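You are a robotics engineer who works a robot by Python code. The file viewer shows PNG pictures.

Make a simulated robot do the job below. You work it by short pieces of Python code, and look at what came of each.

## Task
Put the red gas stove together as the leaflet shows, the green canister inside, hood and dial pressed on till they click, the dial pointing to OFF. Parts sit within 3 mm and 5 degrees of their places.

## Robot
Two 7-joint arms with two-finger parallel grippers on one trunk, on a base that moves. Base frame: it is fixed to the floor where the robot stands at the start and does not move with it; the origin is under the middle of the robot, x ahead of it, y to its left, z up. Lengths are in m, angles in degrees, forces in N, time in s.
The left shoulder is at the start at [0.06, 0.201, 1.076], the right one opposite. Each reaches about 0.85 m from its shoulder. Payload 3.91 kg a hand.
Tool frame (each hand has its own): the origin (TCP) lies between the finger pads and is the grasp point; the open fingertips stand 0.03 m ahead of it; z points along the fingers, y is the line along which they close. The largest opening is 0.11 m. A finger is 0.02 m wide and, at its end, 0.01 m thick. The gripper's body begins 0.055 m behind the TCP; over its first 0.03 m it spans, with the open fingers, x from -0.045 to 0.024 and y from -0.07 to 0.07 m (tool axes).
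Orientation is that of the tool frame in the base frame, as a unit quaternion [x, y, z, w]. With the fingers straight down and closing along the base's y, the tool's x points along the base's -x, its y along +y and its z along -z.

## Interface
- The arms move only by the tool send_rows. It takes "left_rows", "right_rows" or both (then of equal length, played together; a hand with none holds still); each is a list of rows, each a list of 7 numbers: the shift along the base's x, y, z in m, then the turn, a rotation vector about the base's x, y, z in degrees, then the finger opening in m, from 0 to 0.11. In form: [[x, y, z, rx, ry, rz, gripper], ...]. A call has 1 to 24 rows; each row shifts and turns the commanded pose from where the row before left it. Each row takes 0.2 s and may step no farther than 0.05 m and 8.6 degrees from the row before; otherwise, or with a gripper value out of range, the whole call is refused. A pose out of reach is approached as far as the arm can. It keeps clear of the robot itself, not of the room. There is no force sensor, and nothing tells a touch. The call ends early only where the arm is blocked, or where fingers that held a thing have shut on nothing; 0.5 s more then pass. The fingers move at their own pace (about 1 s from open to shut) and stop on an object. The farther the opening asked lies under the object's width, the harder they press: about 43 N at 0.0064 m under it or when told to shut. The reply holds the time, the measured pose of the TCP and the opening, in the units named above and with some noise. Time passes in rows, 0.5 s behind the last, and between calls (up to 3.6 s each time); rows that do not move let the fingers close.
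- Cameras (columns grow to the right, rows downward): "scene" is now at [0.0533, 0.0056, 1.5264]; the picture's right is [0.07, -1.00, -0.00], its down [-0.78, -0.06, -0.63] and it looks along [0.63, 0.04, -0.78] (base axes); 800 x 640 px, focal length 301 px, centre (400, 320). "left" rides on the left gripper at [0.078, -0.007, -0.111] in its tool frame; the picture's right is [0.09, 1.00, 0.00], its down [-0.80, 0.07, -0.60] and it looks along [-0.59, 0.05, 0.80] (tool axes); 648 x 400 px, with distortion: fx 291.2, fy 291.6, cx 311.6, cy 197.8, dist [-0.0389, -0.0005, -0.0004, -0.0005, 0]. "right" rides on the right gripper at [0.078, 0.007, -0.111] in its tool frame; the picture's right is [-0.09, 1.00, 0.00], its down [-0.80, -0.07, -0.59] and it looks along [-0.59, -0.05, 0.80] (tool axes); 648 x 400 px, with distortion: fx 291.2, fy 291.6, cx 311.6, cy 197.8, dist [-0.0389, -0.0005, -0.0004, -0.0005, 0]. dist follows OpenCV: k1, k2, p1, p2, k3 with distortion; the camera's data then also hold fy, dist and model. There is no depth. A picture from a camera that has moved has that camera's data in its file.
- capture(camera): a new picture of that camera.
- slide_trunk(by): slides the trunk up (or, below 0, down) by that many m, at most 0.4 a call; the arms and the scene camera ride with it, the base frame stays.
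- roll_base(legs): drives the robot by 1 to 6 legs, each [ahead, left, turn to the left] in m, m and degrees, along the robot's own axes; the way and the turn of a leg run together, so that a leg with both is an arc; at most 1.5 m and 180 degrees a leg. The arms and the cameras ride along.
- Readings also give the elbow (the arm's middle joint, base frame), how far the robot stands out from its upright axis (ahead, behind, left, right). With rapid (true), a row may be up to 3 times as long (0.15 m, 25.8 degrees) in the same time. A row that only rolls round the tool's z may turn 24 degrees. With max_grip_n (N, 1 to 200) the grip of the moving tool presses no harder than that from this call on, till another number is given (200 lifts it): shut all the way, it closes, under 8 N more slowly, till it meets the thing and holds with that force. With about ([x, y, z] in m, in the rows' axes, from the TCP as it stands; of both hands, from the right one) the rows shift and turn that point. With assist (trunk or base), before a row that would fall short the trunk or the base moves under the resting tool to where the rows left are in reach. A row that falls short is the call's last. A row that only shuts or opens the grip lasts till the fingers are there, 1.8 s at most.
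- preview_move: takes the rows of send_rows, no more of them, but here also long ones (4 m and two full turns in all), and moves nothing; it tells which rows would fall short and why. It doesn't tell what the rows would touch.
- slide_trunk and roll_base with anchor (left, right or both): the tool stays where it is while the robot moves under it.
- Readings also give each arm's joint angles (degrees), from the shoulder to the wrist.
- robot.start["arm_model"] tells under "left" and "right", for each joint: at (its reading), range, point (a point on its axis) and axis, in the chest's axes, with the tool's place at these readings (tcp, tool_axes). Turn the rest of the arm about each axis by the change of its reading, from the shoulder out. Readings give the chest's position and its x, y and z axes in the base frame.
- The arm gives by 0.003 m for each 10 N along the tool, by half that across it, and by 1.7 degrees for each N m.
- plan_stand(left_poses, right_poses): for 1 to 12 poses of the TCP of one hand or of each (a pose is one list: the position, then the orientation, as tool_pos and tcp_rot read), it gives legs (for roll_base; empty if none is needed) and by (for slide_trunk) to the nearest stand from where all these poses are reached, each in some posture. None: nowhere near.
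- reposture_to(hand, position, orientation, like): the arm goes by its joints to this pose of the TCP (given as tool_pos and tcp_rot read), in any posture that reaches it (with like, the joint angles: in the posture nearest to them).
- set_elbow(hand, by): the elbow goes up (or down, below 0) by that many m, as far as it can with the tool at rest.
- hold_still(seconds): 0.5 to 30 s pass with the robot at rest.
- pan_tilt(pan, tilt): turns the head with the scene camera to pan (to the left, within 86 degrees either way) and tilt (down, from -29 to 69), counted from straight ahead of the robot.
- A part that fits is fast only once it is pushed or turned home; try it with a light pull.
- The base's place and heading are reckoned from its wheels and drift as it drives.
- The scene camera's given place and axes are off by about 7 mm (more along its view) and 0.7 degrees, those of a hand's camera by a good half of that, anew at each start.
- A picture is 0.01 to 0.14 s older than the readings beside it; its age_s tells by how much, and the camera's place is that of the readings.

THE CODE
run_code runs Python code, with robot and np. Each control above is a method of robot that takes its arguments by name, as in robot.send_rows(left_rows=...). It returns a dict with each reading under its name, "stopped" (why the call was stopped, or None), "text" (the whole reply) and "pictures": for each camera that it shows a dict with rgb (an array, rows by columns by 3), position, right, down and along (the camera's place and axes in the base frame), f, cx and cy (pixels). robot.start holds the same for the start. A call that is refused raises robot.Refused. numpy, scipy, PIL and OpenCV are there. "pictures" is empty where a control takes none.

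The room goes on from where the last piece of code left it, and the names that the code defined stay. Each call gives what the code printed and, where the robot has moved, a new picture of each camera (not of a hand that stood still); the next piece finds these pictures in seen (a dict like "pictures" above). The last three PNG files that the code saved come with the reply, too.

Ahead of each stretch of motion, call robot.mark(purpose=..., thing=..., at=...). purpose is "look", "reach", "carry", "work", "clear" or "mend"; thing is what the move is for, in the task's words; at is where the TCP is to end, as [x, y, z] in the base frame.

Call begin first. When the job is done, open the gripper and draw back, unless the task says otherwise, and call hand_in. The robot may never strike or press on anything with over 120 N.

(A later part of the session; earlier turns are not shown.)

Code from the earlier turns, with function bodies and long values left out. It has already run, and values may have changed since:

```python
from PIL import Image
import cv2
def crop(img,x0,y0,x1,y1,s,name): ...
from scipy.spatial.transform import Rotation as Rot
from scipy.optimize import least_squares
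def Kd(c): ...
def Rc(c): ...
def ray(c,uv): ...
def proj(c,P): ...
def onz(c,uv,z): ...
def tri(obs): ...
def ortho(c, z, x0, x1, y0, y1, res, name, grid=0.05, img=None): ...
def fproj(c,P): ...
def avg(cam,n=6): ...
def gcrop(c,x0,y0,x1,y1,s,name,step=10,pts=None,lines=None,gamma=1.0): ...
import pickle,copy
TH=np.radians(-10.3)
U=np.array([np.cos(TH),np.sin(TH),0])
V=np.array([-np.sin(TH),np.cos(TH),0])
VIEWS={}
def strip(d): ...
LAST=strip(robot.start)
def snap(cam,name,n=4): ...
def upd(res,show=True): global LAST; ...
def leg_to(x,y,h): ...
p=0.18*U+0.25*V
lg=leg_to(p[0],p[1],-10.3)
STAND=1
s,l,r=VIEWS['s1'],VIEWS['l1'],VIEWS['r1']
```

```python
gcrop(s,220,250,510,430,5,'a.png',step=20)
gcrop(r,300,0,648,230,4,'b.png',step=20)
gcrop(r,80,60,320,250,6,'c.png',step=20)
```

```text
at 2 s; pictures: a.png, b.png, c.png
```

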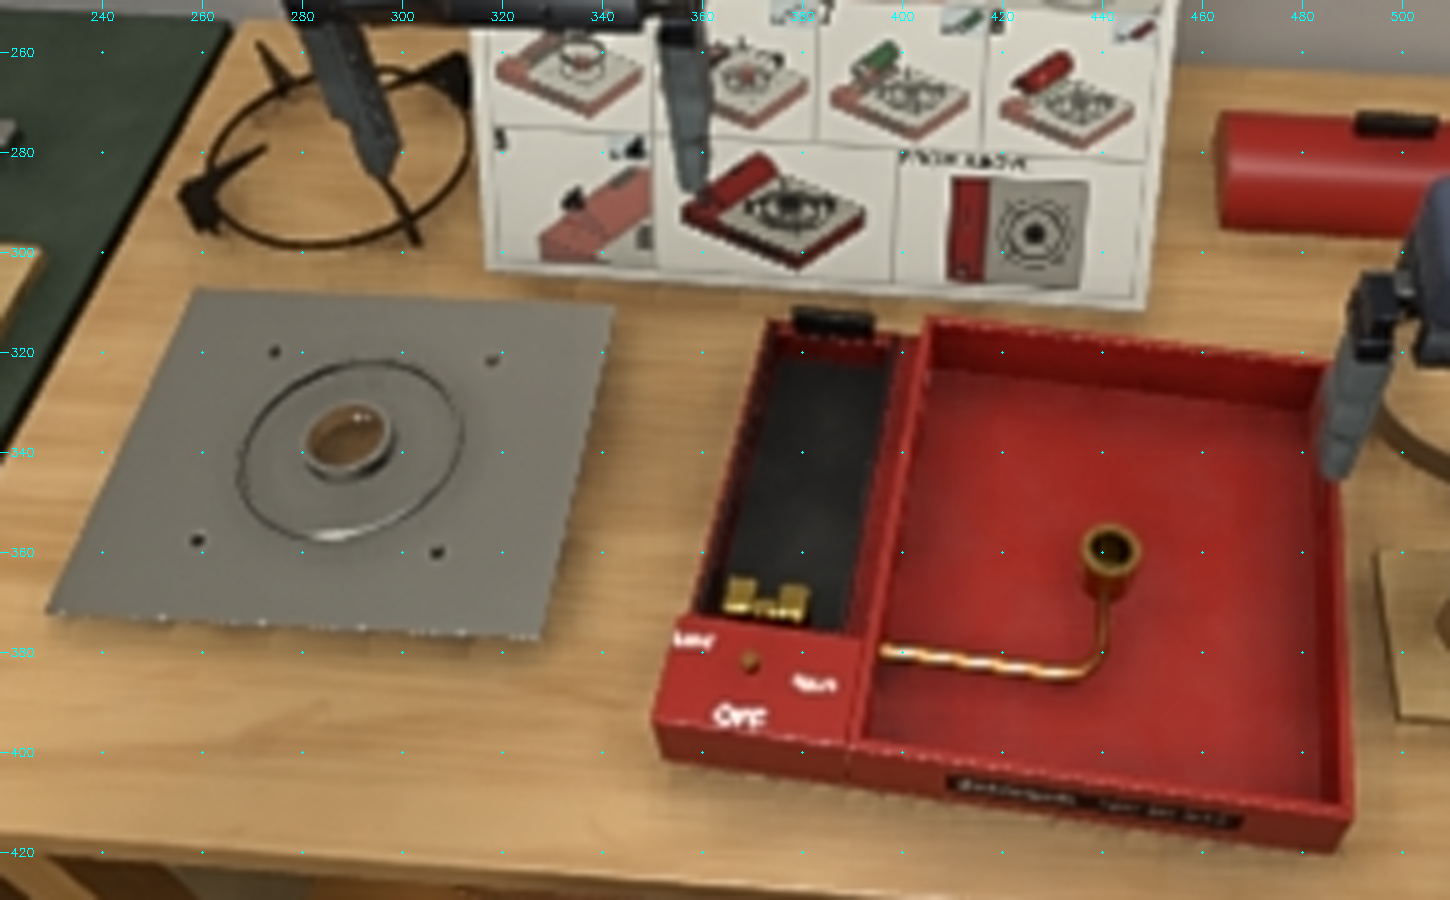

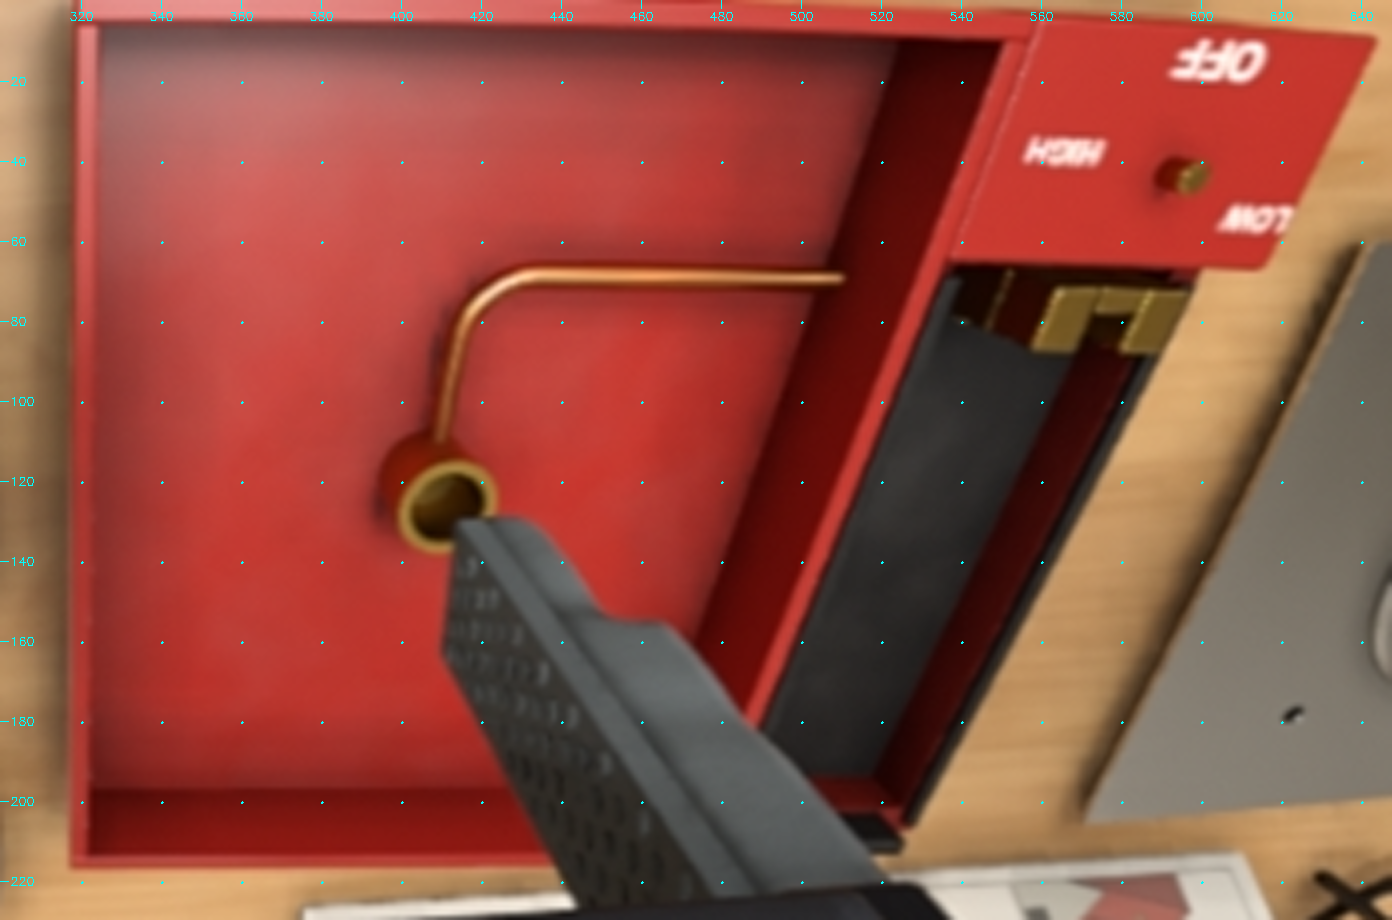

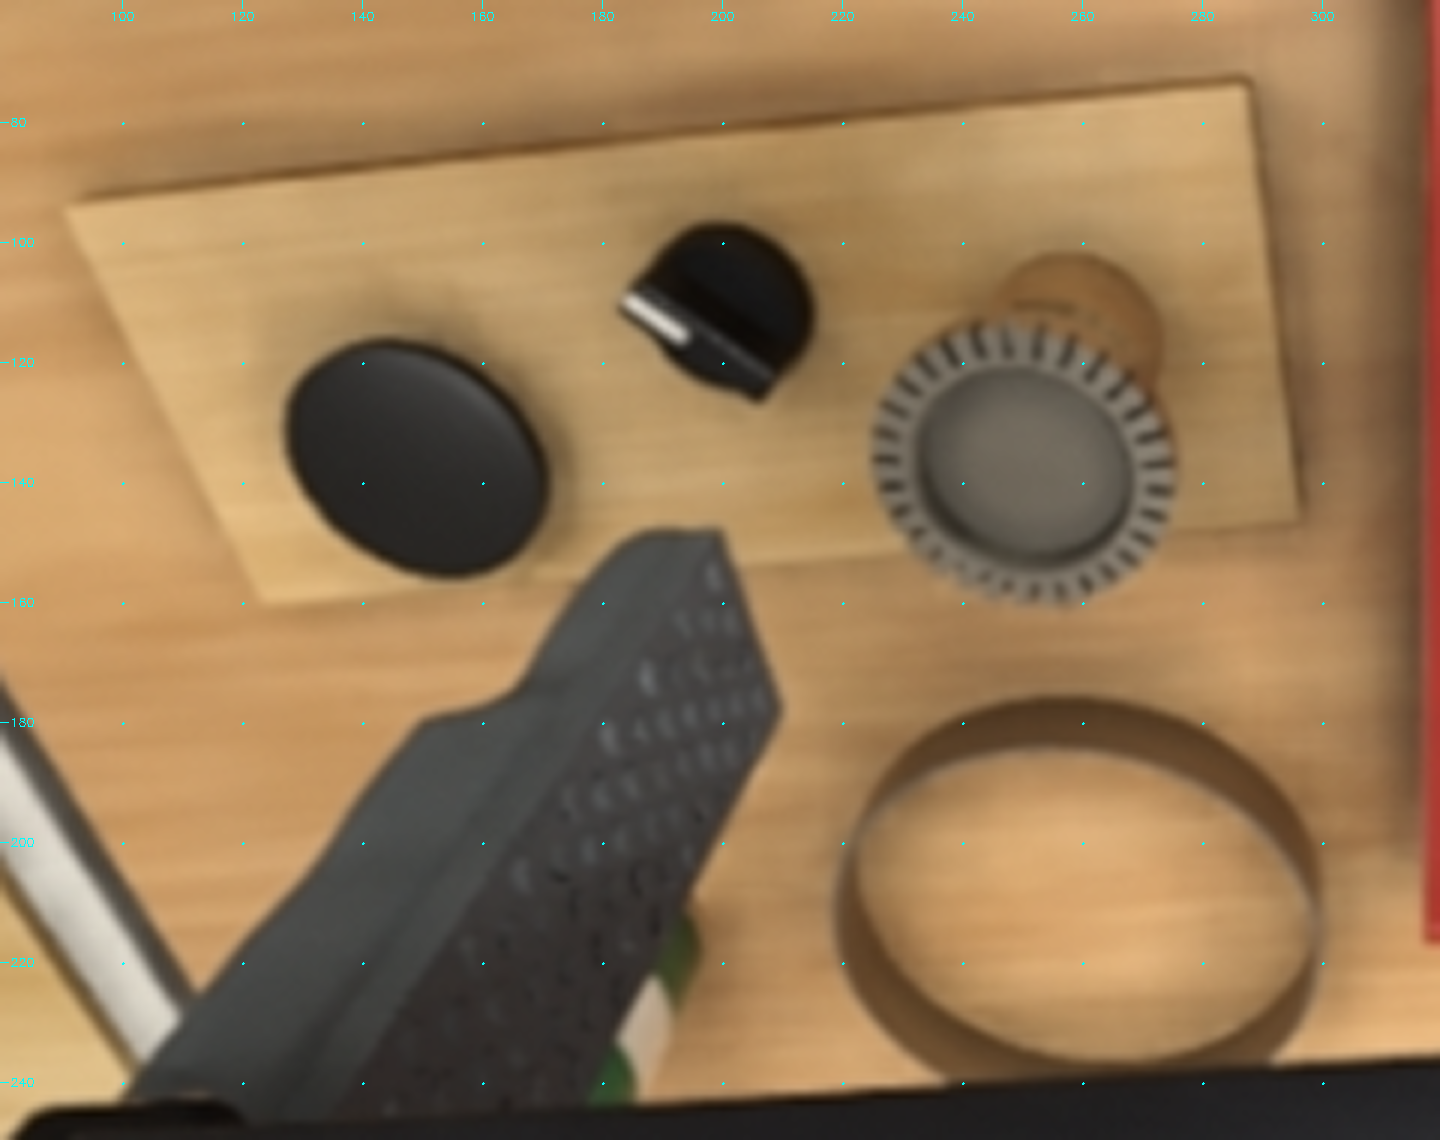

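```python
OBS={ # point: {view:uv}
'trFR':{'l1':(353.8,27.0),'s1':(327.6,377.0),'s0':(302.3,303.8)},
'trFL':{'l1':(538.4,47.8),'s1':(228.6,371.8),'s0':(227.3,289.7),'l0':(521.8,214.8)},
'trBL':{'l1':(475.4,182.6),'s1':(258.5,307.0),'s0':(262,247.5)},
'trBR':{'l1':(333.5,172.8),'s1':(342.5,310.3),'r1':(570.8,205.3),'s0':(328.6,257.3)},
'hFR':{'l1':(394.0,69.1),'s1':(306.9,360.0),'s0':(289.4,289.4)},
'hFL':{'l1':(481.4,78.1),'s1':(259.0,357.6),'s0':(252.8,282.2)},
'hBL':{'l1':(450.5,157.2),'s1':(274.4,320.0),'s0':(272.3,257.8)},
'hBR':{'l1':(375.4,151.4),'s1':(317.9,321.7),'r1':(622.8,178.3),'s0':(306.5,263.4),'r0':(604.5,277)},
'spindle':{'r1':(597.4,44.2),'s1':(369.6,381.6),'r0':(619.7,208.5),'l0':(352.4,173)},
'boxFL':{'r1':(644,9),'s1':(349.7,393.4),'s0':(312.8,313.6)},
'boxBL':{'r1':(615.7,66.8),'s1':(355.4,372.3),'l1':(293.7,18.1),'s0':(321.4,300.2)},
'boxBR':{'r1':(536.8,64.6),'l1':(215.3,4.8)},
'stBR':{'r1':(317,216.3),'s0':(444.2,277.3)},
'socket':{'r1':(411.3,126.2),'s1':(441.6,359.7),'l0':(237.3,183.8),'s0':(397,301.7)},
'bdFL':{'r1':(287.5,73.3),'s0':(440.5,334.6)},
'bdFR':{'r1':(90,94.2),'s0':(532.2,352.8)},
'lfBL':{'l1':(378,188.3),'s1':(316.8,303.3),'r1':(610.3,212.6),'r0':(588.7,296.5)},
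}
for k,o in OBS.items():
    ob=[(VIEWS[v],np.array(uv)) for v,uv in o.items() if v[1]=='1']
    if len(ob)>1: print(k,*tri(ob))
AM=robot.start['arm_model']
def fk(hand,q,full=False):
    m=AM[hand];R=np.eye(3);t=np.zeros(3);pts=[]
    for i in range(7):
        a=np.array(m['axis'][i]);a=a/np.linalg.norm(a);p=np.array(m['point'][i])
        pts.append(R@p+t)
        Ri=Rot.from_rotvec(a*np.radians(q[i]-m['at'][i])).as_matrix()
        t=t+R@(p-Ri@p);R=R@Ri
    P=R@np.array(m['tcp'])+t;Rt=R@np.array(m['tool_axes']).T
    return (P,Rt,pts) if full else (P,Rt)
def chest(st=None):
    st=st or LAST
    return np.array(st['chest position']),np.array(st['chest axes']).T
def chest_at(x,y,h,z=1.076): return np.array([x,y,z]),Rot.from_euler('z',h,degrees=True).as_matrix()
def ik(hand,P,R,q0=None,ch=None):
    c,Rc_=ch or chest();Pl=Rc_.T@(np.array(P)-c);Rl=Rc_.T@R
    q0=np.array(q0 if q0 is not None else LAST[hand+'_joint angles'],float)
    rg=np.array(AM[hand]['range'])
    def f(q):
        p,r=fk(hand,q)
        return np.r_[(p-Pl)*1000,np.degrees(Rot.from_matrix(r@Rl.T).as_rotvec())*3,(q-q0)*0.01]
    so=least_squares(f,np.clip(q0,rg[:,0]+2.1,rg[:,1]-2.1),bounds=(rg[:,0]+2,rg[:,1]-2),max_nfev=60)
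    return np.round(so.x,1),round(float(np.linalg.norm(so.fun[:6])),1)
def Rz(a): return Rot.from_euler('z',a,degrees=True).as_matrix()
def Ry(a): return Rot.from_euler('y',a,degrees=True).as_matrix()
def Rx(a): return Rot.from_euler('x',a,degrees=True).as_matrix()
DOWN=np.diag([-1.,1,-1])
def ori(yaw,pitch=0,roll=0): # pitch>0: fingers lean forward (away from camera side)
    return Rz(yaw)@Ry(-pitch)@Rx(roll)@DOWN
for h in ['left','right']:
    p,R=fk(h,LAST[h+'_joint angles']);c,Rr=chest();print(c+Rr@p,LAST[h+'_tool_pos'],Rot.from_matrix(Rr@R).as_quat())
gcrop(l,0,0,230,240,5,'a.png',step=20)
gcrop(s,480,260,620,410,8,'b.png',step=10)
```

```text
trFR [0.6742 0.3596 0.8009] [array([ 2.6, -0.8]), array([ 1.4, -0.3])]
trFL [0.7216 0.6352 0.7907] [array([1.6, 0.5]), array([0.9, 0.4])]
trBL [0.9743 0.6093 0.7708] [array([1.2, 0.7]), array([0.7, 0.5])]
trBR [0.9051 0.323  0.8017] [array([ 2.4, -0.9]), array([1.5, 0.3]), array([0.4, 1.3])]
hFR [0.7354 0.4205 0.7969] [array([ 2.7, -0.4]), array([ 1.5, -0.1])]
hFL [0.7617 0.561  0.7879] [array([2.2, 0.5]), array([1.2, 0.4])]
hBL [0.9065 0.5436 0.7779] [array([1.8, 0.6]), array([1.1, 0.4])]
hBR [0.8672 0.398  0.8012] [array([ 2.7, -1.2]), array([1.4, 0.1]), array([-0.2,  1.5])]
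spindle [0.6167 0.2476 0.8556] [array([0.9, 2.7]), array([0.3, 1.2])]
boxFL [0.5935 0.2968 0.8485] [array([1., 3.]), array([0.4, 1.3])]
boxBL [0.6512 0.2808 0.8491] [array([-0.5,  4.1]), array([1.1, 0.5]), array([ 2.3, -3. ])]
boxBR [0.6279 0.1875 0.847 ] [array([-1.7,  4.1]), array([ 0.5, -4. ])]
socket [0.6791 0.0528 0.8221] [array([1. , 2.7]), array([0.4, 1.4])]
lfBL [0.9498 0.4079 0.796 ] [array([ 2.6, -1.1]), array([1.4, 0. ]), array([-0.1,  1.2])]
[0.6991 0.2944 1.1472] [0.7004, 0.295, 1.1458] [ 0.0862  0.9963 -0.0003 -0.0008]
[ 0.5688 -0.0581  1.0781] [0.5705, -0.0579, 1.0769] [ 0.0852  0.9964 -0.0001  0.0001]
at 2 s; pictures: a.png, b.png
```

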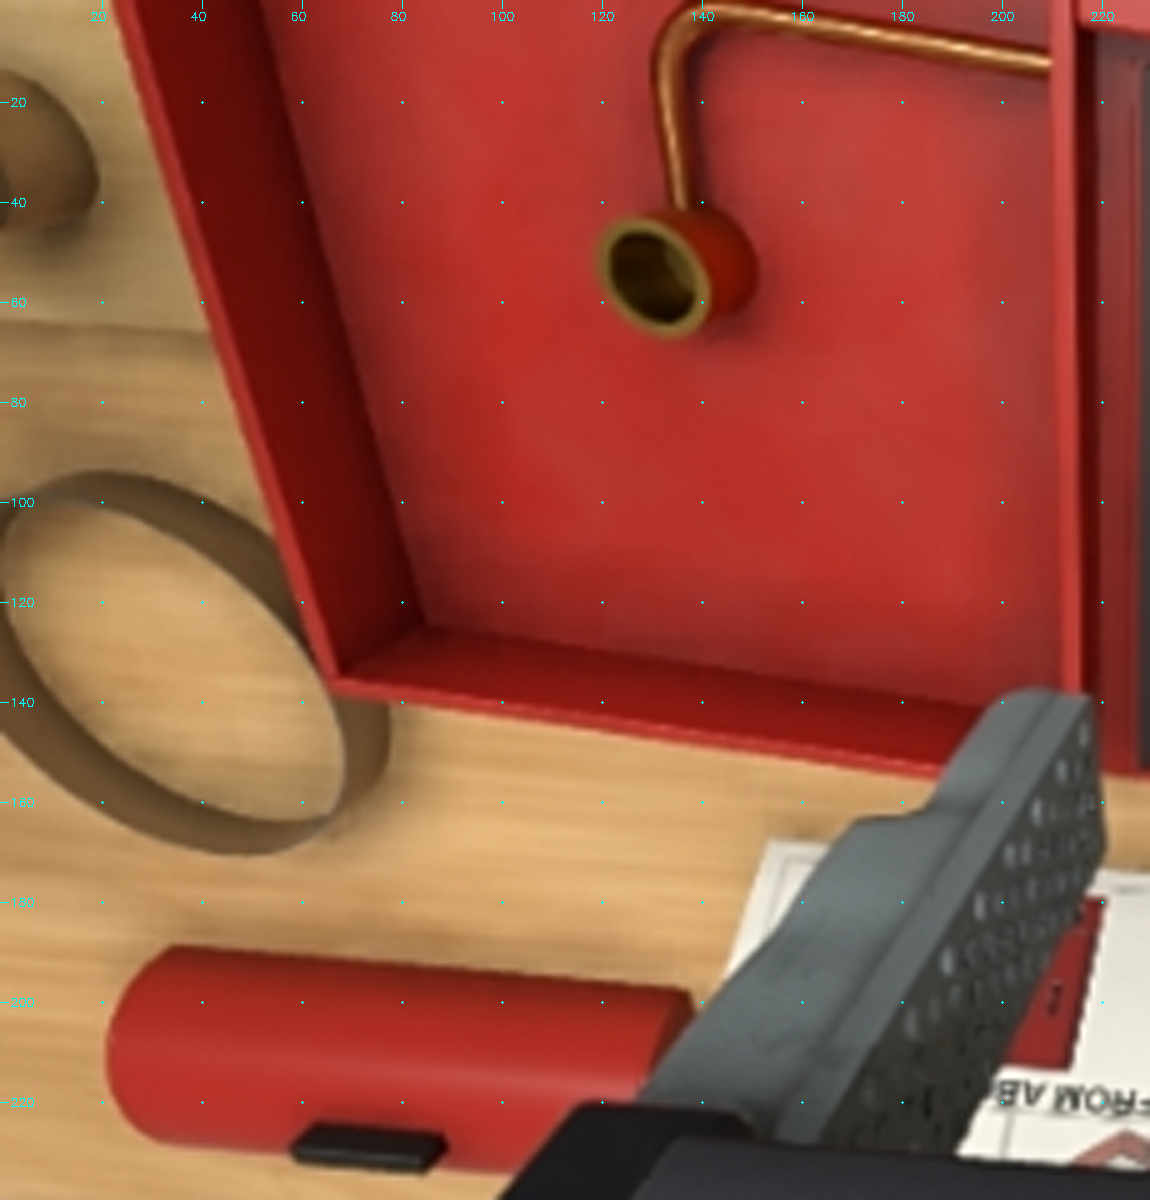

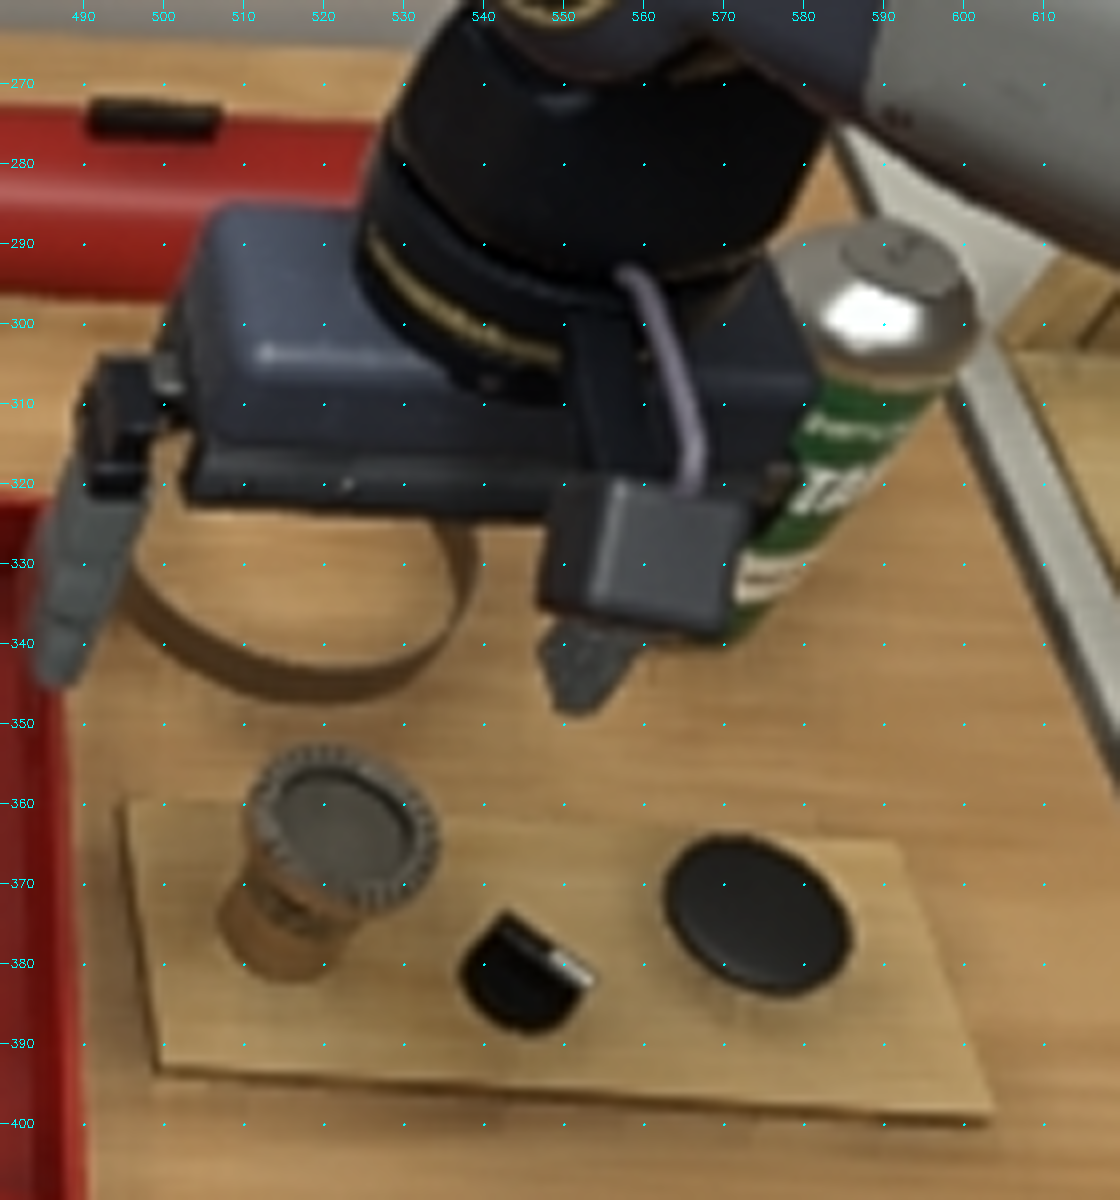

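```python
OBS['socket']['l1']=(130.2,55.0)
OBS['stBR']['l1']=(63.7,138.2)
OBS['lfBR']={'s1':(448.6,311.4),'s0':(419.2,269.4),'l1':(153.3,167.4),'r1':(375.3,226.3)}
OBS['lfTR']={'s1':(459.7,209.5),'s0':(433.2,176.5)}
OBS['bdFL']['s1']=(499.5,393.0);OBS['bdFR']['s1']=(604,398.6)
OBS['bdBR']={'s1':(592,365),'r1':(123.3,160.2)}
OBS['bdBL']={'s1':(495.3,359.5),'r1':(295.8,146.3)}
from scipy.sparse import lil_matrix
CAL={'scene':np.zeros(6),'left':np.zeros(6),'right':np.zeros(6)};ODO={};VN={};PTS={}
REF=1
LEVEL=[['trFR','trFL','trBL','trBR','hFR','hFL','hBL','hBR'],['boxFL','boxBL','boxBR'],['bdFL','bdFR','bdBL','bdBR'],['lfBL','lfBR']]
PIV=np.array([0.68,0.1,0.8])
def corr(c,cal=None,odo=None,vn=None):
    cal=CAL[c['cam']] if cal is None else cal
    R=c.get('_R');
    if R is None: R=c['_R']=Rc(c)
    p=c['position']+R@cal[:3];R=R@Rot.from_rotvec(cal[3:]).as_matrix()
    if vn is not None: p=p+vn[:3];R=Rot.from_rotvec(vn[3:]).as_matrix()@R
    if odo is not None:
        Ro=Rot.from_rotvec([0,0,odo[2]]).as_matrix();p=Ro@(p-PIV)+PIV+np.r_[odo[:2],0];R=Ro@R
    d=dict(c);d.update(position=p,right=R[:,0],down=R[:,1],along=R[:,2],_R=R);return d
def W(name):
    c=VIEWS[name];return corr(c,None,ODO.get(c['stand']),VN.get(name))
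TOOLOBS=[] # (cam, nominal cam in tool frame, point in tool, uv, sigma_m)
def ba(verbose=True,sig=0.35):
    global ODO,VN
    pn=[k for k in OBS if len(OBS[k])>1]
    vs=sorted({v for k in pn for v in OBS[k]});st=sorted({VIEWS[v]['stand'] for v in vs}-{REF});cams=list(CAL)
    for k in pn:
        if k not in PTS: PTS[k]=tri([(W(v),np.array(uv)) for v,uv in OBS[k].items()])[0]
    x0=np.r_[np.concatenate([CAL[c] for c in cams]),np.concatenate([ODO.get(s_,np.zeros(3)) for s_ in st]),np.concatenate([VN.get(v,np.zeros(6)) for v in vs]),np.concatenate([PTS[k] for k in pn])]
    a=18;b=a+3*len(st);c_=b+6*len(vs)
    byv={v:([i for i,k in enumerate(pn) if v in OBS[k]],np.array([OBS[k][v] for k in pn if v in OBS[k]])) for v in vs}
    def un(x): return dict(zip(cams,x[:a].reshape(-1,6))),dict(zip(st,x[a:b].reshape(-1,3))),dict(zip(vs,x[b:c_].reshape(-1,6))),x[c_:].reshape(-1,3)
    def f(x):
        cal,odo,vn,P=un(x);o=[]
        for v in vs:
            c=VIEWS[v];cc=corr(c,cal[c['cam']],odo.get(c['stand']),vn[v]);i,uv=byv[v]
            e=((fproj(cc,P[i])-uv)/sig).ravel();o.append(np.sign(e)*np.sqrt(2*4*(np.sqrt(1+e*e/4)-1)))
            o.append(vn[v]/np.r_[[0.0005]*3,[0.0012]*3])
        for k in cams:
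            sc=1 if k=='scene' else 0.6
            o.append(cal[k]/(sc*np.r_[0.005,0.005,0.008,[0.009]*3]))
        for k in st:o.append(odo[k]/[0.02,0.02,0.03])
        for g in LEVEL:
            z=np.array([P[pn.index(k),2] for k in g if k in pn])
            if len(z)>1:o.append((z-z.mean())/0.0004)
        for cam,ct,Pt,uv,sg in TOOLOBS:
            o.append((fproj(corr(ct,cal[cam]),Pt)[0]-uv)/sg)
        return np.concatenate(o)
    so=least_squares(f,x0,x_scale=0.001,max_nfev=25)
    cal,odo,vn,P=un(so.x);CAL.update(cal);ODO=odo;VN.update(vn);PTS.update(zip(pn,P))
    sd=np.sqrt(np.diag(np.linalg.pinv(so.jac.T@so.jac)));sc,so_,sv,sP=un(sd)
    print('cost',so.cost,'n',len(so.fun)-len(x0))
    for k in cams: print(k,np.round(cal[k][:3]*1000,1),np.round(np.degrees(cal[k][3:]),2),'+-',np.round(sc[k][:3]*1000,1),np.round(np.degrees(sc[k][3:]),2))
    print({k:(np.round(v[:2]*1000,1),round(np.degrees(v[2]),2)) for k,v in odo.items()})
    for i,k in enumerate(pn):
        e={v:float(np.round(np.linalg.norm(fproj(W(v),P[i])[0]-uv),1)) for v,uv in OBS[k].items()}
        if verbose is True or (verbose and k in verbose) or max(e.values())>1.2: print(k,P[i],np.round(sP[i]*1000,1),{v:x for v,x in e.items() if x>0.7})
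ba()
```

```text
cost 24.59998999219359 n 92
scene [ 5.   0.1 -2.1] [-0.06  0.35  0.28] +- [2.7 2.7 4.9] [0.17 0.18 0.18]
left [ 1.1 -1.1 -4.5] [-0.12 -0.31 -0.17] +- [2.6 2.3 3.3] [0.18 0.17 0.18]
right [1.1 1.  5. ] [-0.24 -0.13 -0.05] +- [2.7 2.2 3.3] [0.17 0.17 0.18]
{0: (array([-7.5, -2.2]), np.float64(0.31))}
trFR [0.6715 0.3542 0.8026] [3.3 3.2 5.9] {}
trFL [0.7156 0.6222 0.8028] [3.8 5.8 5.9] {}
trBL [0.947  0.5849 0.8026] [5.7 5.6 5.9] {}
trBR [0.9042 0.3168 0.8027] [5.1 3.2 5.9] {}
hFR [0.7314 0.4137 0.8027] [3.7 3.8 5.9] {}
hFL [0.7538 0.5482 0.8027] [4.  5.1 5.9] {}
hBL [0.8881 0.5261 0.8026] [5.1 5.  5.9] {}
hBR [0.8665 0.3913 0.8026] [4.8 3.7 5.9] {}
spindle [0.6174 0.2398 0.8581] [2.9 2.5 5.3] {}
boxFL [0.5951 0.2895 0.849 ] [2.9 2.8 5.3] {}
boxBL [0.6509 0.2758 0.849 ] [3.1 2.7 5.3] {}
boxBR [0.6279 0.1841 0.849 ] [2.9 2.3 5.3] {}
stBR [ 0.775  -0.1032  0.8506] [4.1 3.6 5.5] {'s0': 0.8}
socket [0.6735 0.0468 0.8338] [3.2 2.5 5.5] {}
bdFL [ 0.5784 -0.0905  0.803 ] [3.  3.3 5.9] {}
bdFR [ 0.5328 -0.3507  0.8031] [3.2 5.7 5.9] {}
lfBL [0.9496 0.4018 0.7962] [5.6 4.  6. ] {}
lfBR [ 0.8691 -0.0185  0.796 ] [4.8 3.1 6. ] {}
lfTR [ 1.0154 -0.0466  1.0634] [8.  3.6 4.9] {}
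bdBR [ 0.6309 -0.3695  0.803 ] [3.6 6.  5.9] {}
bdBL [ 0.6773 -0.1097  0.8031] [3.5 3.5 5.9] {}
at 2 s; pictures: none, as the robot has not moved
```

```python
from scipy.spatial.transform import Slerp
from scipy.ndimage import gaussian_filter1d
def meas(h): return np.array(LAST[h+'_tool_pos']),Rot.from_quat(LAST[h+'_tcp_rot']).as_matrix()
CMD={h:meas(h) for h in ['left','right']};GRIP={'left':0.11,'right':0.11}
def path(h,wps,vmax=0.042,wmax=7.5,n=None,blend=0.8,start=None):
    # wps: list of (pos, R, grip); None keeps the value
    P0,R0=start or CMD[h];Ps=[P0];Rs=[R0];Gs=[GRIP[h]]
    for p,R,g in wps:
        Ps.append(Ps[-1] if p is None else np.array(p,float));Rs.append(Rs[-1] if R is None else R);Gs.append(Gs[-1] if g is None else g)
    d=[max(np.linalg.norm(Ps[i+1]-Ps[i])/vmax,np.degrees(Rot.from_matrix(Rs[i+1]@Rs[i].T).magnitude())/wmax,1e-3) for i in range(len(wps))]
    S=np.r_[0,np.cumsum(d)];T=S[-1]
    if n is None: n=int(np.ceil(T+(1.5 if T>2 else 0.5)))
    w=np.minimum(np.minimum(np.arange(n)+0.7,n-np.arange(n)-0.3)/2.0,1);ss=np.r_[0,np.cumsum(w)]/w.sum()*T
    sl=Slerp(S,Rot.from_matrix(Rs));Ps=np.array(Ps);out=[]
    for s_ in ss:
        b=min(blend,s_,T-s_) if len(wps)>1 else 0
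        k=np.clip(s_+np.linspace(-b,b,9),0,T)
        out.append((np.array([np.interp(k,S,Ps[:,j]).mean() for j in range(3)]),sl(k).mean().as_matrix(),float(np.interp(s_,S,Gs))))
    return out
def rows_of(tr): return [[*map(float,b[0]-a[0]),*map(float,np.degrees(Rot.from_matrix(b[1]@a[1].T).as_rotvec())),float(np.clip(b[2],0,0.11))] for a,b in zip(tr[:-1],tr[1:])]
def prev(h,wps,**k):
    P0,R0=CMD[h];tr=[(P0,R0,GRIP[h])]
    for p,R,g in wps: tr.append((tr[-1][0] if p is None else np.array(p,float),tr[-1][1] if R is None else R,tr[-1][2] if g is None else g))
    print(robot.preview_move(**{h+'_rows':rows_of(tr)})['text'])
def report(h):
    p,R=meas(h);print(h,'pos',p,'err mm',np.round((p-CMD[h][0])*1000,1),'rot err',np.round(np.degrees(Rot.from_matrix(R@CMD[h][1].T).as_rotvec()),2),'gap',LAST[h+'_finger_gap'],'q',LAST[h+'_joint angles'],'chest z',LAST['chest position'][2],'t',LAST['time'])
def play(trs,**kw):
    N=len(list(trs.values())[0])-1;rows={h:rows_of(t) for h,t in trs.items()}
    parts=int(np.ceil(N/24));cuts=np.linspace(0,N,parts+1).round().astype(int)
    for a,b in zip(cuts[:-1],cuts[1:]):
        res=upd(robot.send_rows(**{h+'_rows':rows[h][a:b] for h in rows},**kw),False)
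        for h in trs: CMD[h]=trs[h][b][:2];GRIP[h]=trs[h][b][2]
        if res['stopped'] or 'short' in res['text']:
            print('STOPPED',res['text']);break
    for h in trs: report(h)
    return res
def go(h,wps,vmax=0.042,wmax=7.5,n=None,blend=0.8,**kw): return play({h:path(h,wps,vmax,wmax,n,blend)},**kw)
def go2(wl,wr,vmax=0.042,wmax=7.5,**kw):
    n=max(len(path('left',wl,vmax,wmax)),len(path('right',wr,vmax,wmax)))-1
    return play({'left':path('left',wl,vmax,wmax,n),'right':path('right',wr,vmax,wmax,n)},**kw)
def grip(h,g,**kw):
    res=upd(robot.send_rows(**{h+'_rows':[[0,0,0,0,0,0,g]]},**kw),False);GRIP[h]=g
    if res['stopped']:print(res['text'])
    report(h);return res
CT={}
for h,v in [('left','l0'),('right','r0'),('left','l1'),('right','r1')]:
    c=VIEWS[v];p=np.array(c['state'][h+'_tool_pos']);R=Rot.from_quat(c['state'][h+'_tcp_rot']).as_matrix()
    print(h,R.T@(c['position']-p),(R.T@Rc(c)).T.ravel())
    d={k:c[k] for k in ['f','fy','cx','cy','dist','cam']};Q=R.T@Rc(c);d.update(position=R.T@(c['position']-p),right=Q[:,0],down=Q[:,1],along=Q[:,2]);CT[h]=d
def camat(h,P,R):
    c=corr(CT[h]);Q=R@Rc(c);d=dict(c);d.update(position=np.array(P)+R@c['position'],right=Q[:,0],down=Q[:,1],along=Q[:,2],_R=Q);return d
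BL,BR,TR=PTS['lfBL'],PTS['lfBR'],PTS['lfTR']
lf=lambda a,b:BL+a*(BR-BL)+b*(TR-BR)
Pl=np.array([0.815,0.235,1.08]);Rl=ori(-19,39)
c=camat('left',Pl,Rl);print(c['position'])
for b in [0.86,0.72,0.58,0.3,0.0]: print(b,np.round(fproj(c,[lf(a,b) for a in [0,0.26,0.5,0.74,1]])).tolist())
print(ik('left',Pl,Rl));prev('left',[(Pl,Rl,None)])
```

```text
left [ 0.0778 -0.0071 -0.1108] [ 0.0846  0.9964  0.0004 -0.8004  0.0682 -0.5956 -0.5935  0.0501  0.8033]
right [ 0.0767  0.006  -0.1126] [-0.0889  0.996  -0.0006 -0.8    -0.0718 -0.5957 -0.5934 -0.0525  0.8032]
left [ 0.0754 -0.0066 -0.112 ] [ 0.0887  0.9961 -0.0009 -0.8013  0.0708 -0.5941 -0.5917  0.0535  0.8044]
right [ 0.0789  0.0072 -0.111 ] [-0.088   0.9961  0.0014 -0.7996 -0.0698 -0.5964 -0.594  -0.0536  0.8027]
[0.6866 0.2731 1.1196]
0.86 [[479.0, 205.0], [389.0, 201.0], [308.0, 198.0], [231.0, 195.0], [153.0, 192.0]]
0.72 [[485.0, 170.0], [392.0, 167.0], [308.0, 165.0], [229.0, 163.0], [149.0, 161.0]]
0.58 [[490.0, 134.0], [395.0, 132.0], [309.0, 130.0], [228.0, 129.0], [146.0, 128.0]]
0.3 [[502.0, 56.0], [400.0, 54.0], [310.0, 54.0], [224.0, 55.0], [138.0, 57.0]]
0.0 [[513.0, -37.0], [407.0, -37.0], [311.0, -35.0], [220.0, -31.0], [130.0, -26.0]]
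(array([-18.4,  26.5,  -4.4,  96.2, -40.1,  27.4,  30.1]), 0.0)
every row is in reach
at 2 s; pictures: scene
```

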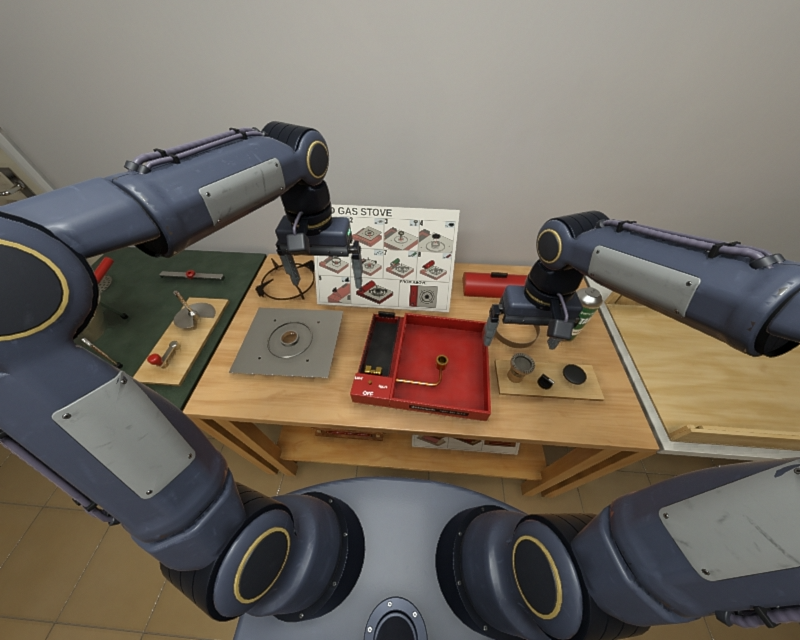

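```python
for h,sg in [('left',1),('right',-1)]:
    CT[h].update(position=np.array([0.0777,-0.0068*sg,-0.1112]),right=np.array([0.0875*sg,0.9962,0]),down=np.array([-0.8003,0.0703*sg,-0.5955]),along=np.array([-0.5932,0.0521*sg,0.8034]));CT[h].pop('_R',None)
Pl=np.array([0.85,0.22,1.05]);Rl=ori(-19,35)
c=camat('left',Pl,Rl);print(c['position'])
for b in [0.86,0.72,0.58,0.3,0.0]: print(b,np.round(fproj(c,[lf(a,b) for a in [0,0.26,0.5,0.74,1]])).tolist())
robot.mark(purpose='look',thing='leaflet',at=Pl.tolist())
res=go('left',[(Pl,Rl,None)]);print(res['text'])
l=snap('left','l2');s=snap('scene','s2');r=snap('right','r2')
print(r['position'],VIEWS['r1']['position'],r['along'],VIEWS['r1']['along'],s['position'],VIEWS['s1']['position'])
def plane_img(c,f,H,Wd,name):
    B,A=np.meshgrid(np.linspace(1,0,H),np.linspace(0,1,Wd),indexing='ij')
    uv=fproj(c,f(A.reshape(-1,1),B.reshape(-1,1))).reshape(H,Wd,2).astype(np.float32)
    im=cv2.remap(c['rgb'],uv[...,0],uv[...,1],cv2.INTER_CUBIC);Image.fromarray(im).save(name)
plane_img(W('l2'),lf,1100,1540,'a.png')
```

```text
[0.7231 0.2573 1.0968]
0.86 [[505.0, 236.0], [402.0, 232.0], [310.0, 229.0], [223.0, 225.0], [135.0, 222.0]]
0.72 [[511.0, 197.0], [405.0, 194.0], [311.0, 192.0], [221.0, 189.0], [132.0, 187.0]]
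0.58 [[516.0, 156.0], [408.0, 154.0], [311.0, 152.0], [220.0, 151.0], [128.0, 150.0]]
0.3 [[527.0, 70.0], [414.0, 68.0], [312.0, 69.0], [216.0, 70.0], [122.0, 73.0]]
0.0 [[536.0, -30.0], [419.0, -31.0], [313.0, -28.0], [214.0, -23.0], [115.0, -16.0]]
left pos [0.8486 0.2203 1.0497] err mm [-1.4  0.3 -0.3] rot err [0.16 0.16 0.2 ] gap 0.1096 q [-15.8, 34.9, -2.5, 87.1, -36.3, 31.4, 25.8] chest z 1.0759 t 4.9
time: 4.9
left_tool_pos: [0.8486, 0.2203, 1.0497]
left_tcp_rot: [0.156, 0.941, -0.048, 0.295]
left_finger_gap: 0.1096
left_joint angles: [-15.8, 34.9, -2.5, 87.1, -36.3, 31.4, 25.8]
left_elbow: [0.5002, 0.4122, 1.3537]
right_tool_pos: [0.5702, -0.0582, 1.077]
right_tcp_rot: [0.086, 0.996, 0.001, -0.002]
right_finger_gap: 0.1101
right_joint angles: [-6.2, 10.3, 6.0, 105.8, -22.1, 69.8, 20.8]
right_elbow: [0.2795, -0.1132, 1.3899]
left joints allow a turn about the tool's z of: [210.0, -210.0]
trunk travel left (down, up): [-0.52, 0.07]
robot x, y, heading: [0.2187, 0.2118, -9.8]
stands out: [0.657, 0.287, 0.313, 0.379]
chest position: [0.2172, 0.2106, 1.0759]
chest axes: [[0.9851, -0.1718, -0.0019], [0.1718, 0.9851, 0.0002], [0.0018, -0.0005, 1.0]]
head pan, tilt: [4.1, 51.1]
[ 0.494  -0.0379  1.1883] [ 0.4944 -0.0375  1.1882] [ 0.5735 -0.1527 -0.8049] [ 0.573  -0.1527 -0.8052] [0.2692 0.2082 1.5264] [0.2693 0.2086 1.5264]
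at 5 s; pictures: scene, left, a.png
```

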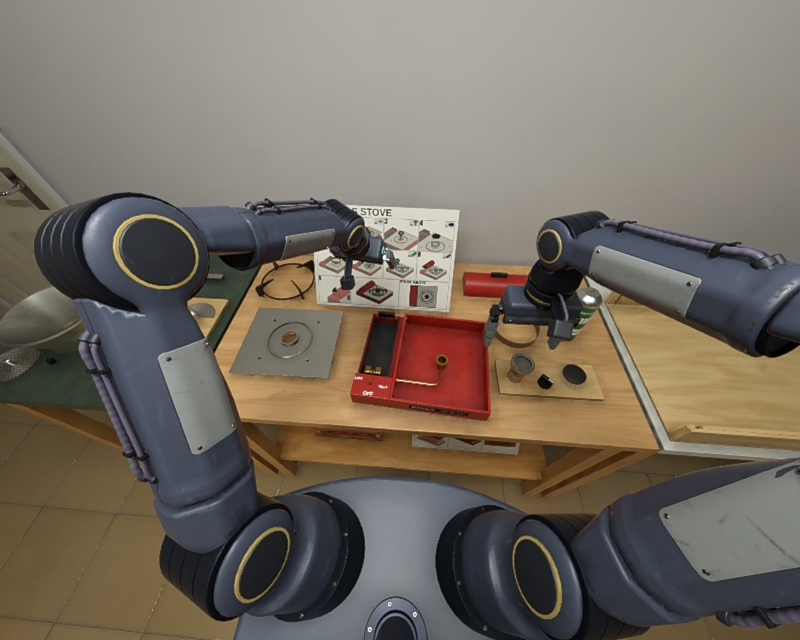

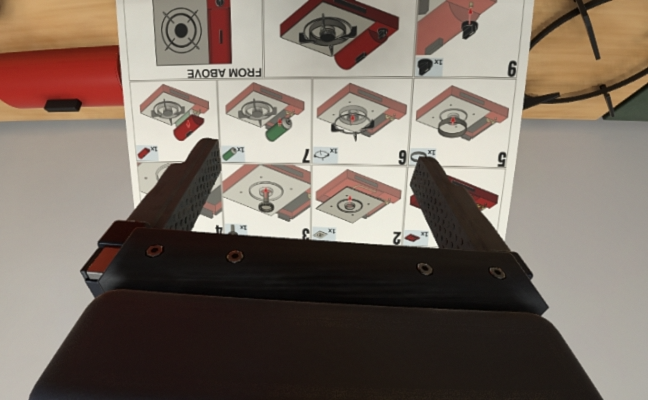

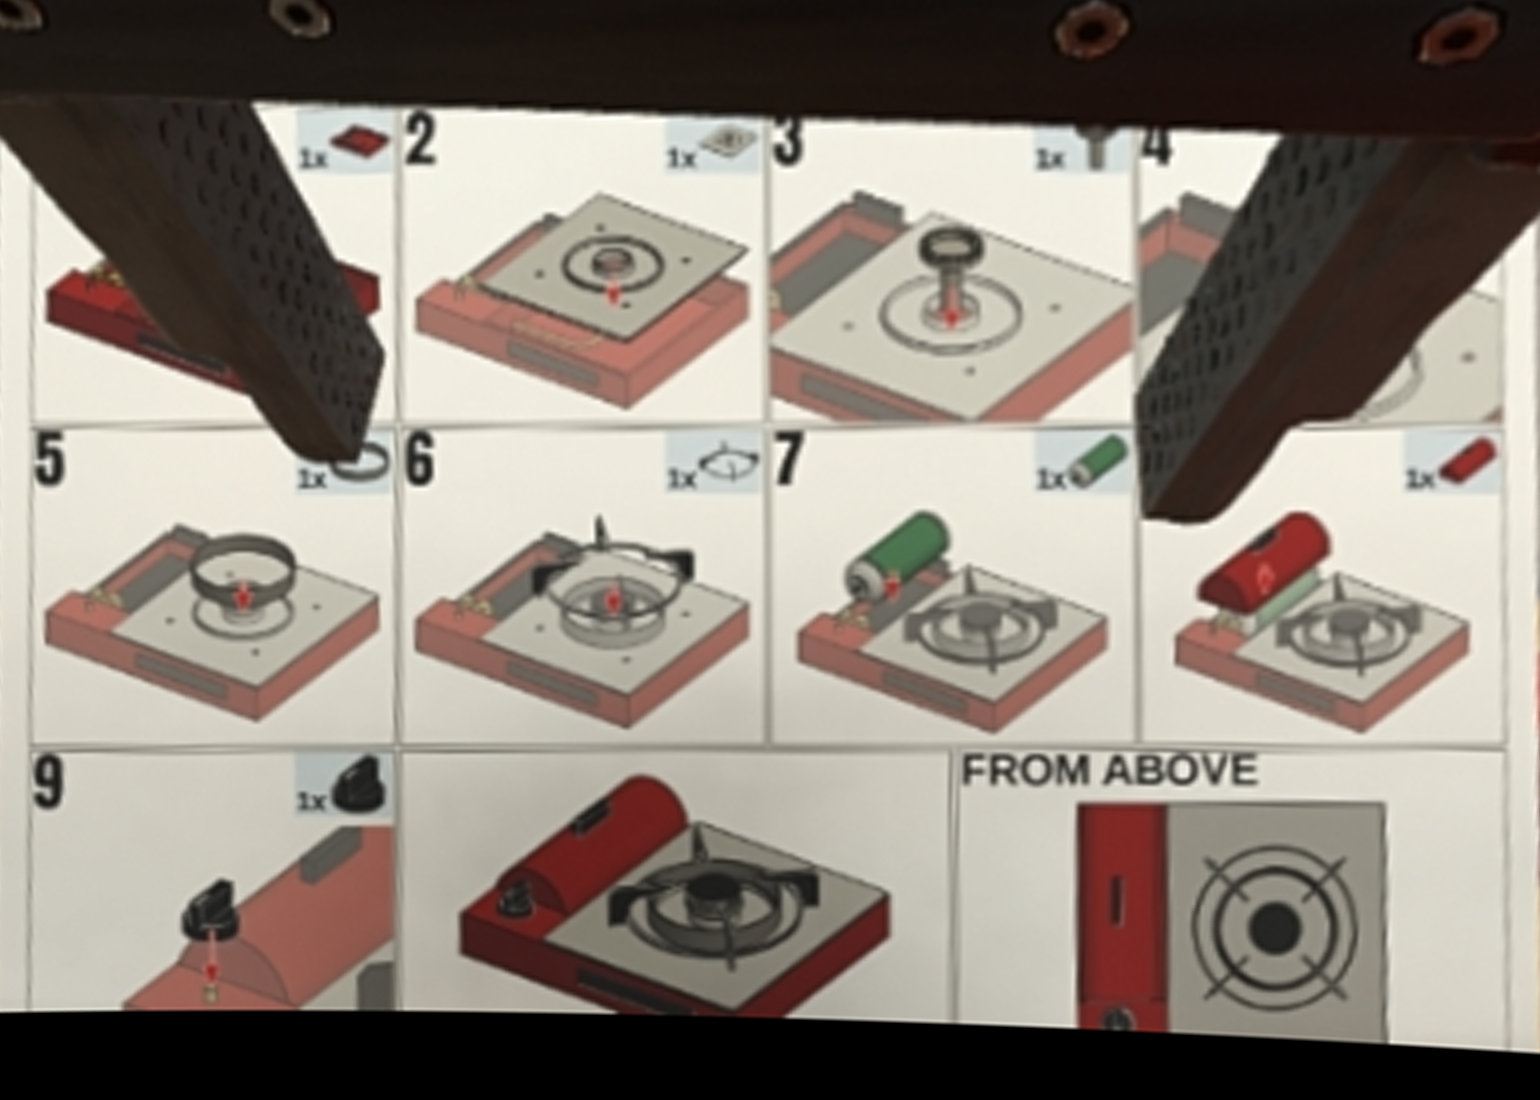

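```python
plane_img(W('l2'),lambda a,b:lf(0.25+0.75*a,0.05+0.57*b),900,1650,'a.png')
ims=[]
for h,v in [('left','l1'),('right','r1')]:
    c=dict(CT[h]);c['rgb']=VIEWS[v]['rgb'];g=LAST[h+'_finger_gap']/2
    pts=[[x,y,0.03] for x in(-0.01,0.01) for y in(-g,g)]
    print(h,fproj(c,pts),fproj(corr(c),pts))
    ims.append(np.hstack([gcrop(c,160,115,245,205,8,None,pts=pts,gamma=0.7),gcrop(c,390,115,475,205,8,None,pts=pts,gamma=0.7)]))
Image.fromarray(np.vstack(ims)).save('b.png')
Image.fromarray(np.hstack([gcrop(l,0,0,140,130,6,None,step=20,gamma=0.8),gcrop(l,508,0,648,130,6,None,step=20,gamma=0.7)])).save('c.png')
```

```text
left [[212.8739 167.0217]
 [403.8767 181.3221]
 [208.6563 133.9637]
 [413.9045 150.5201]] [[215.3909 168.9441]
 [401.4004 183.2676]
 [211.4215 137.0661]
 [410.9988 153.44  ]]
right [[218.8157 181.3435]
 [410.6676 167.0102]
 [208.7311 150.5247]
 [414.8992 133.9733]] [[214.7566 177.6886]
 [412.5879 162.9544]
 [203.9905 145.679 ]
 [417.1258 128.4985]]
at 5 s; pictures: a.png, b.png, c.png
```

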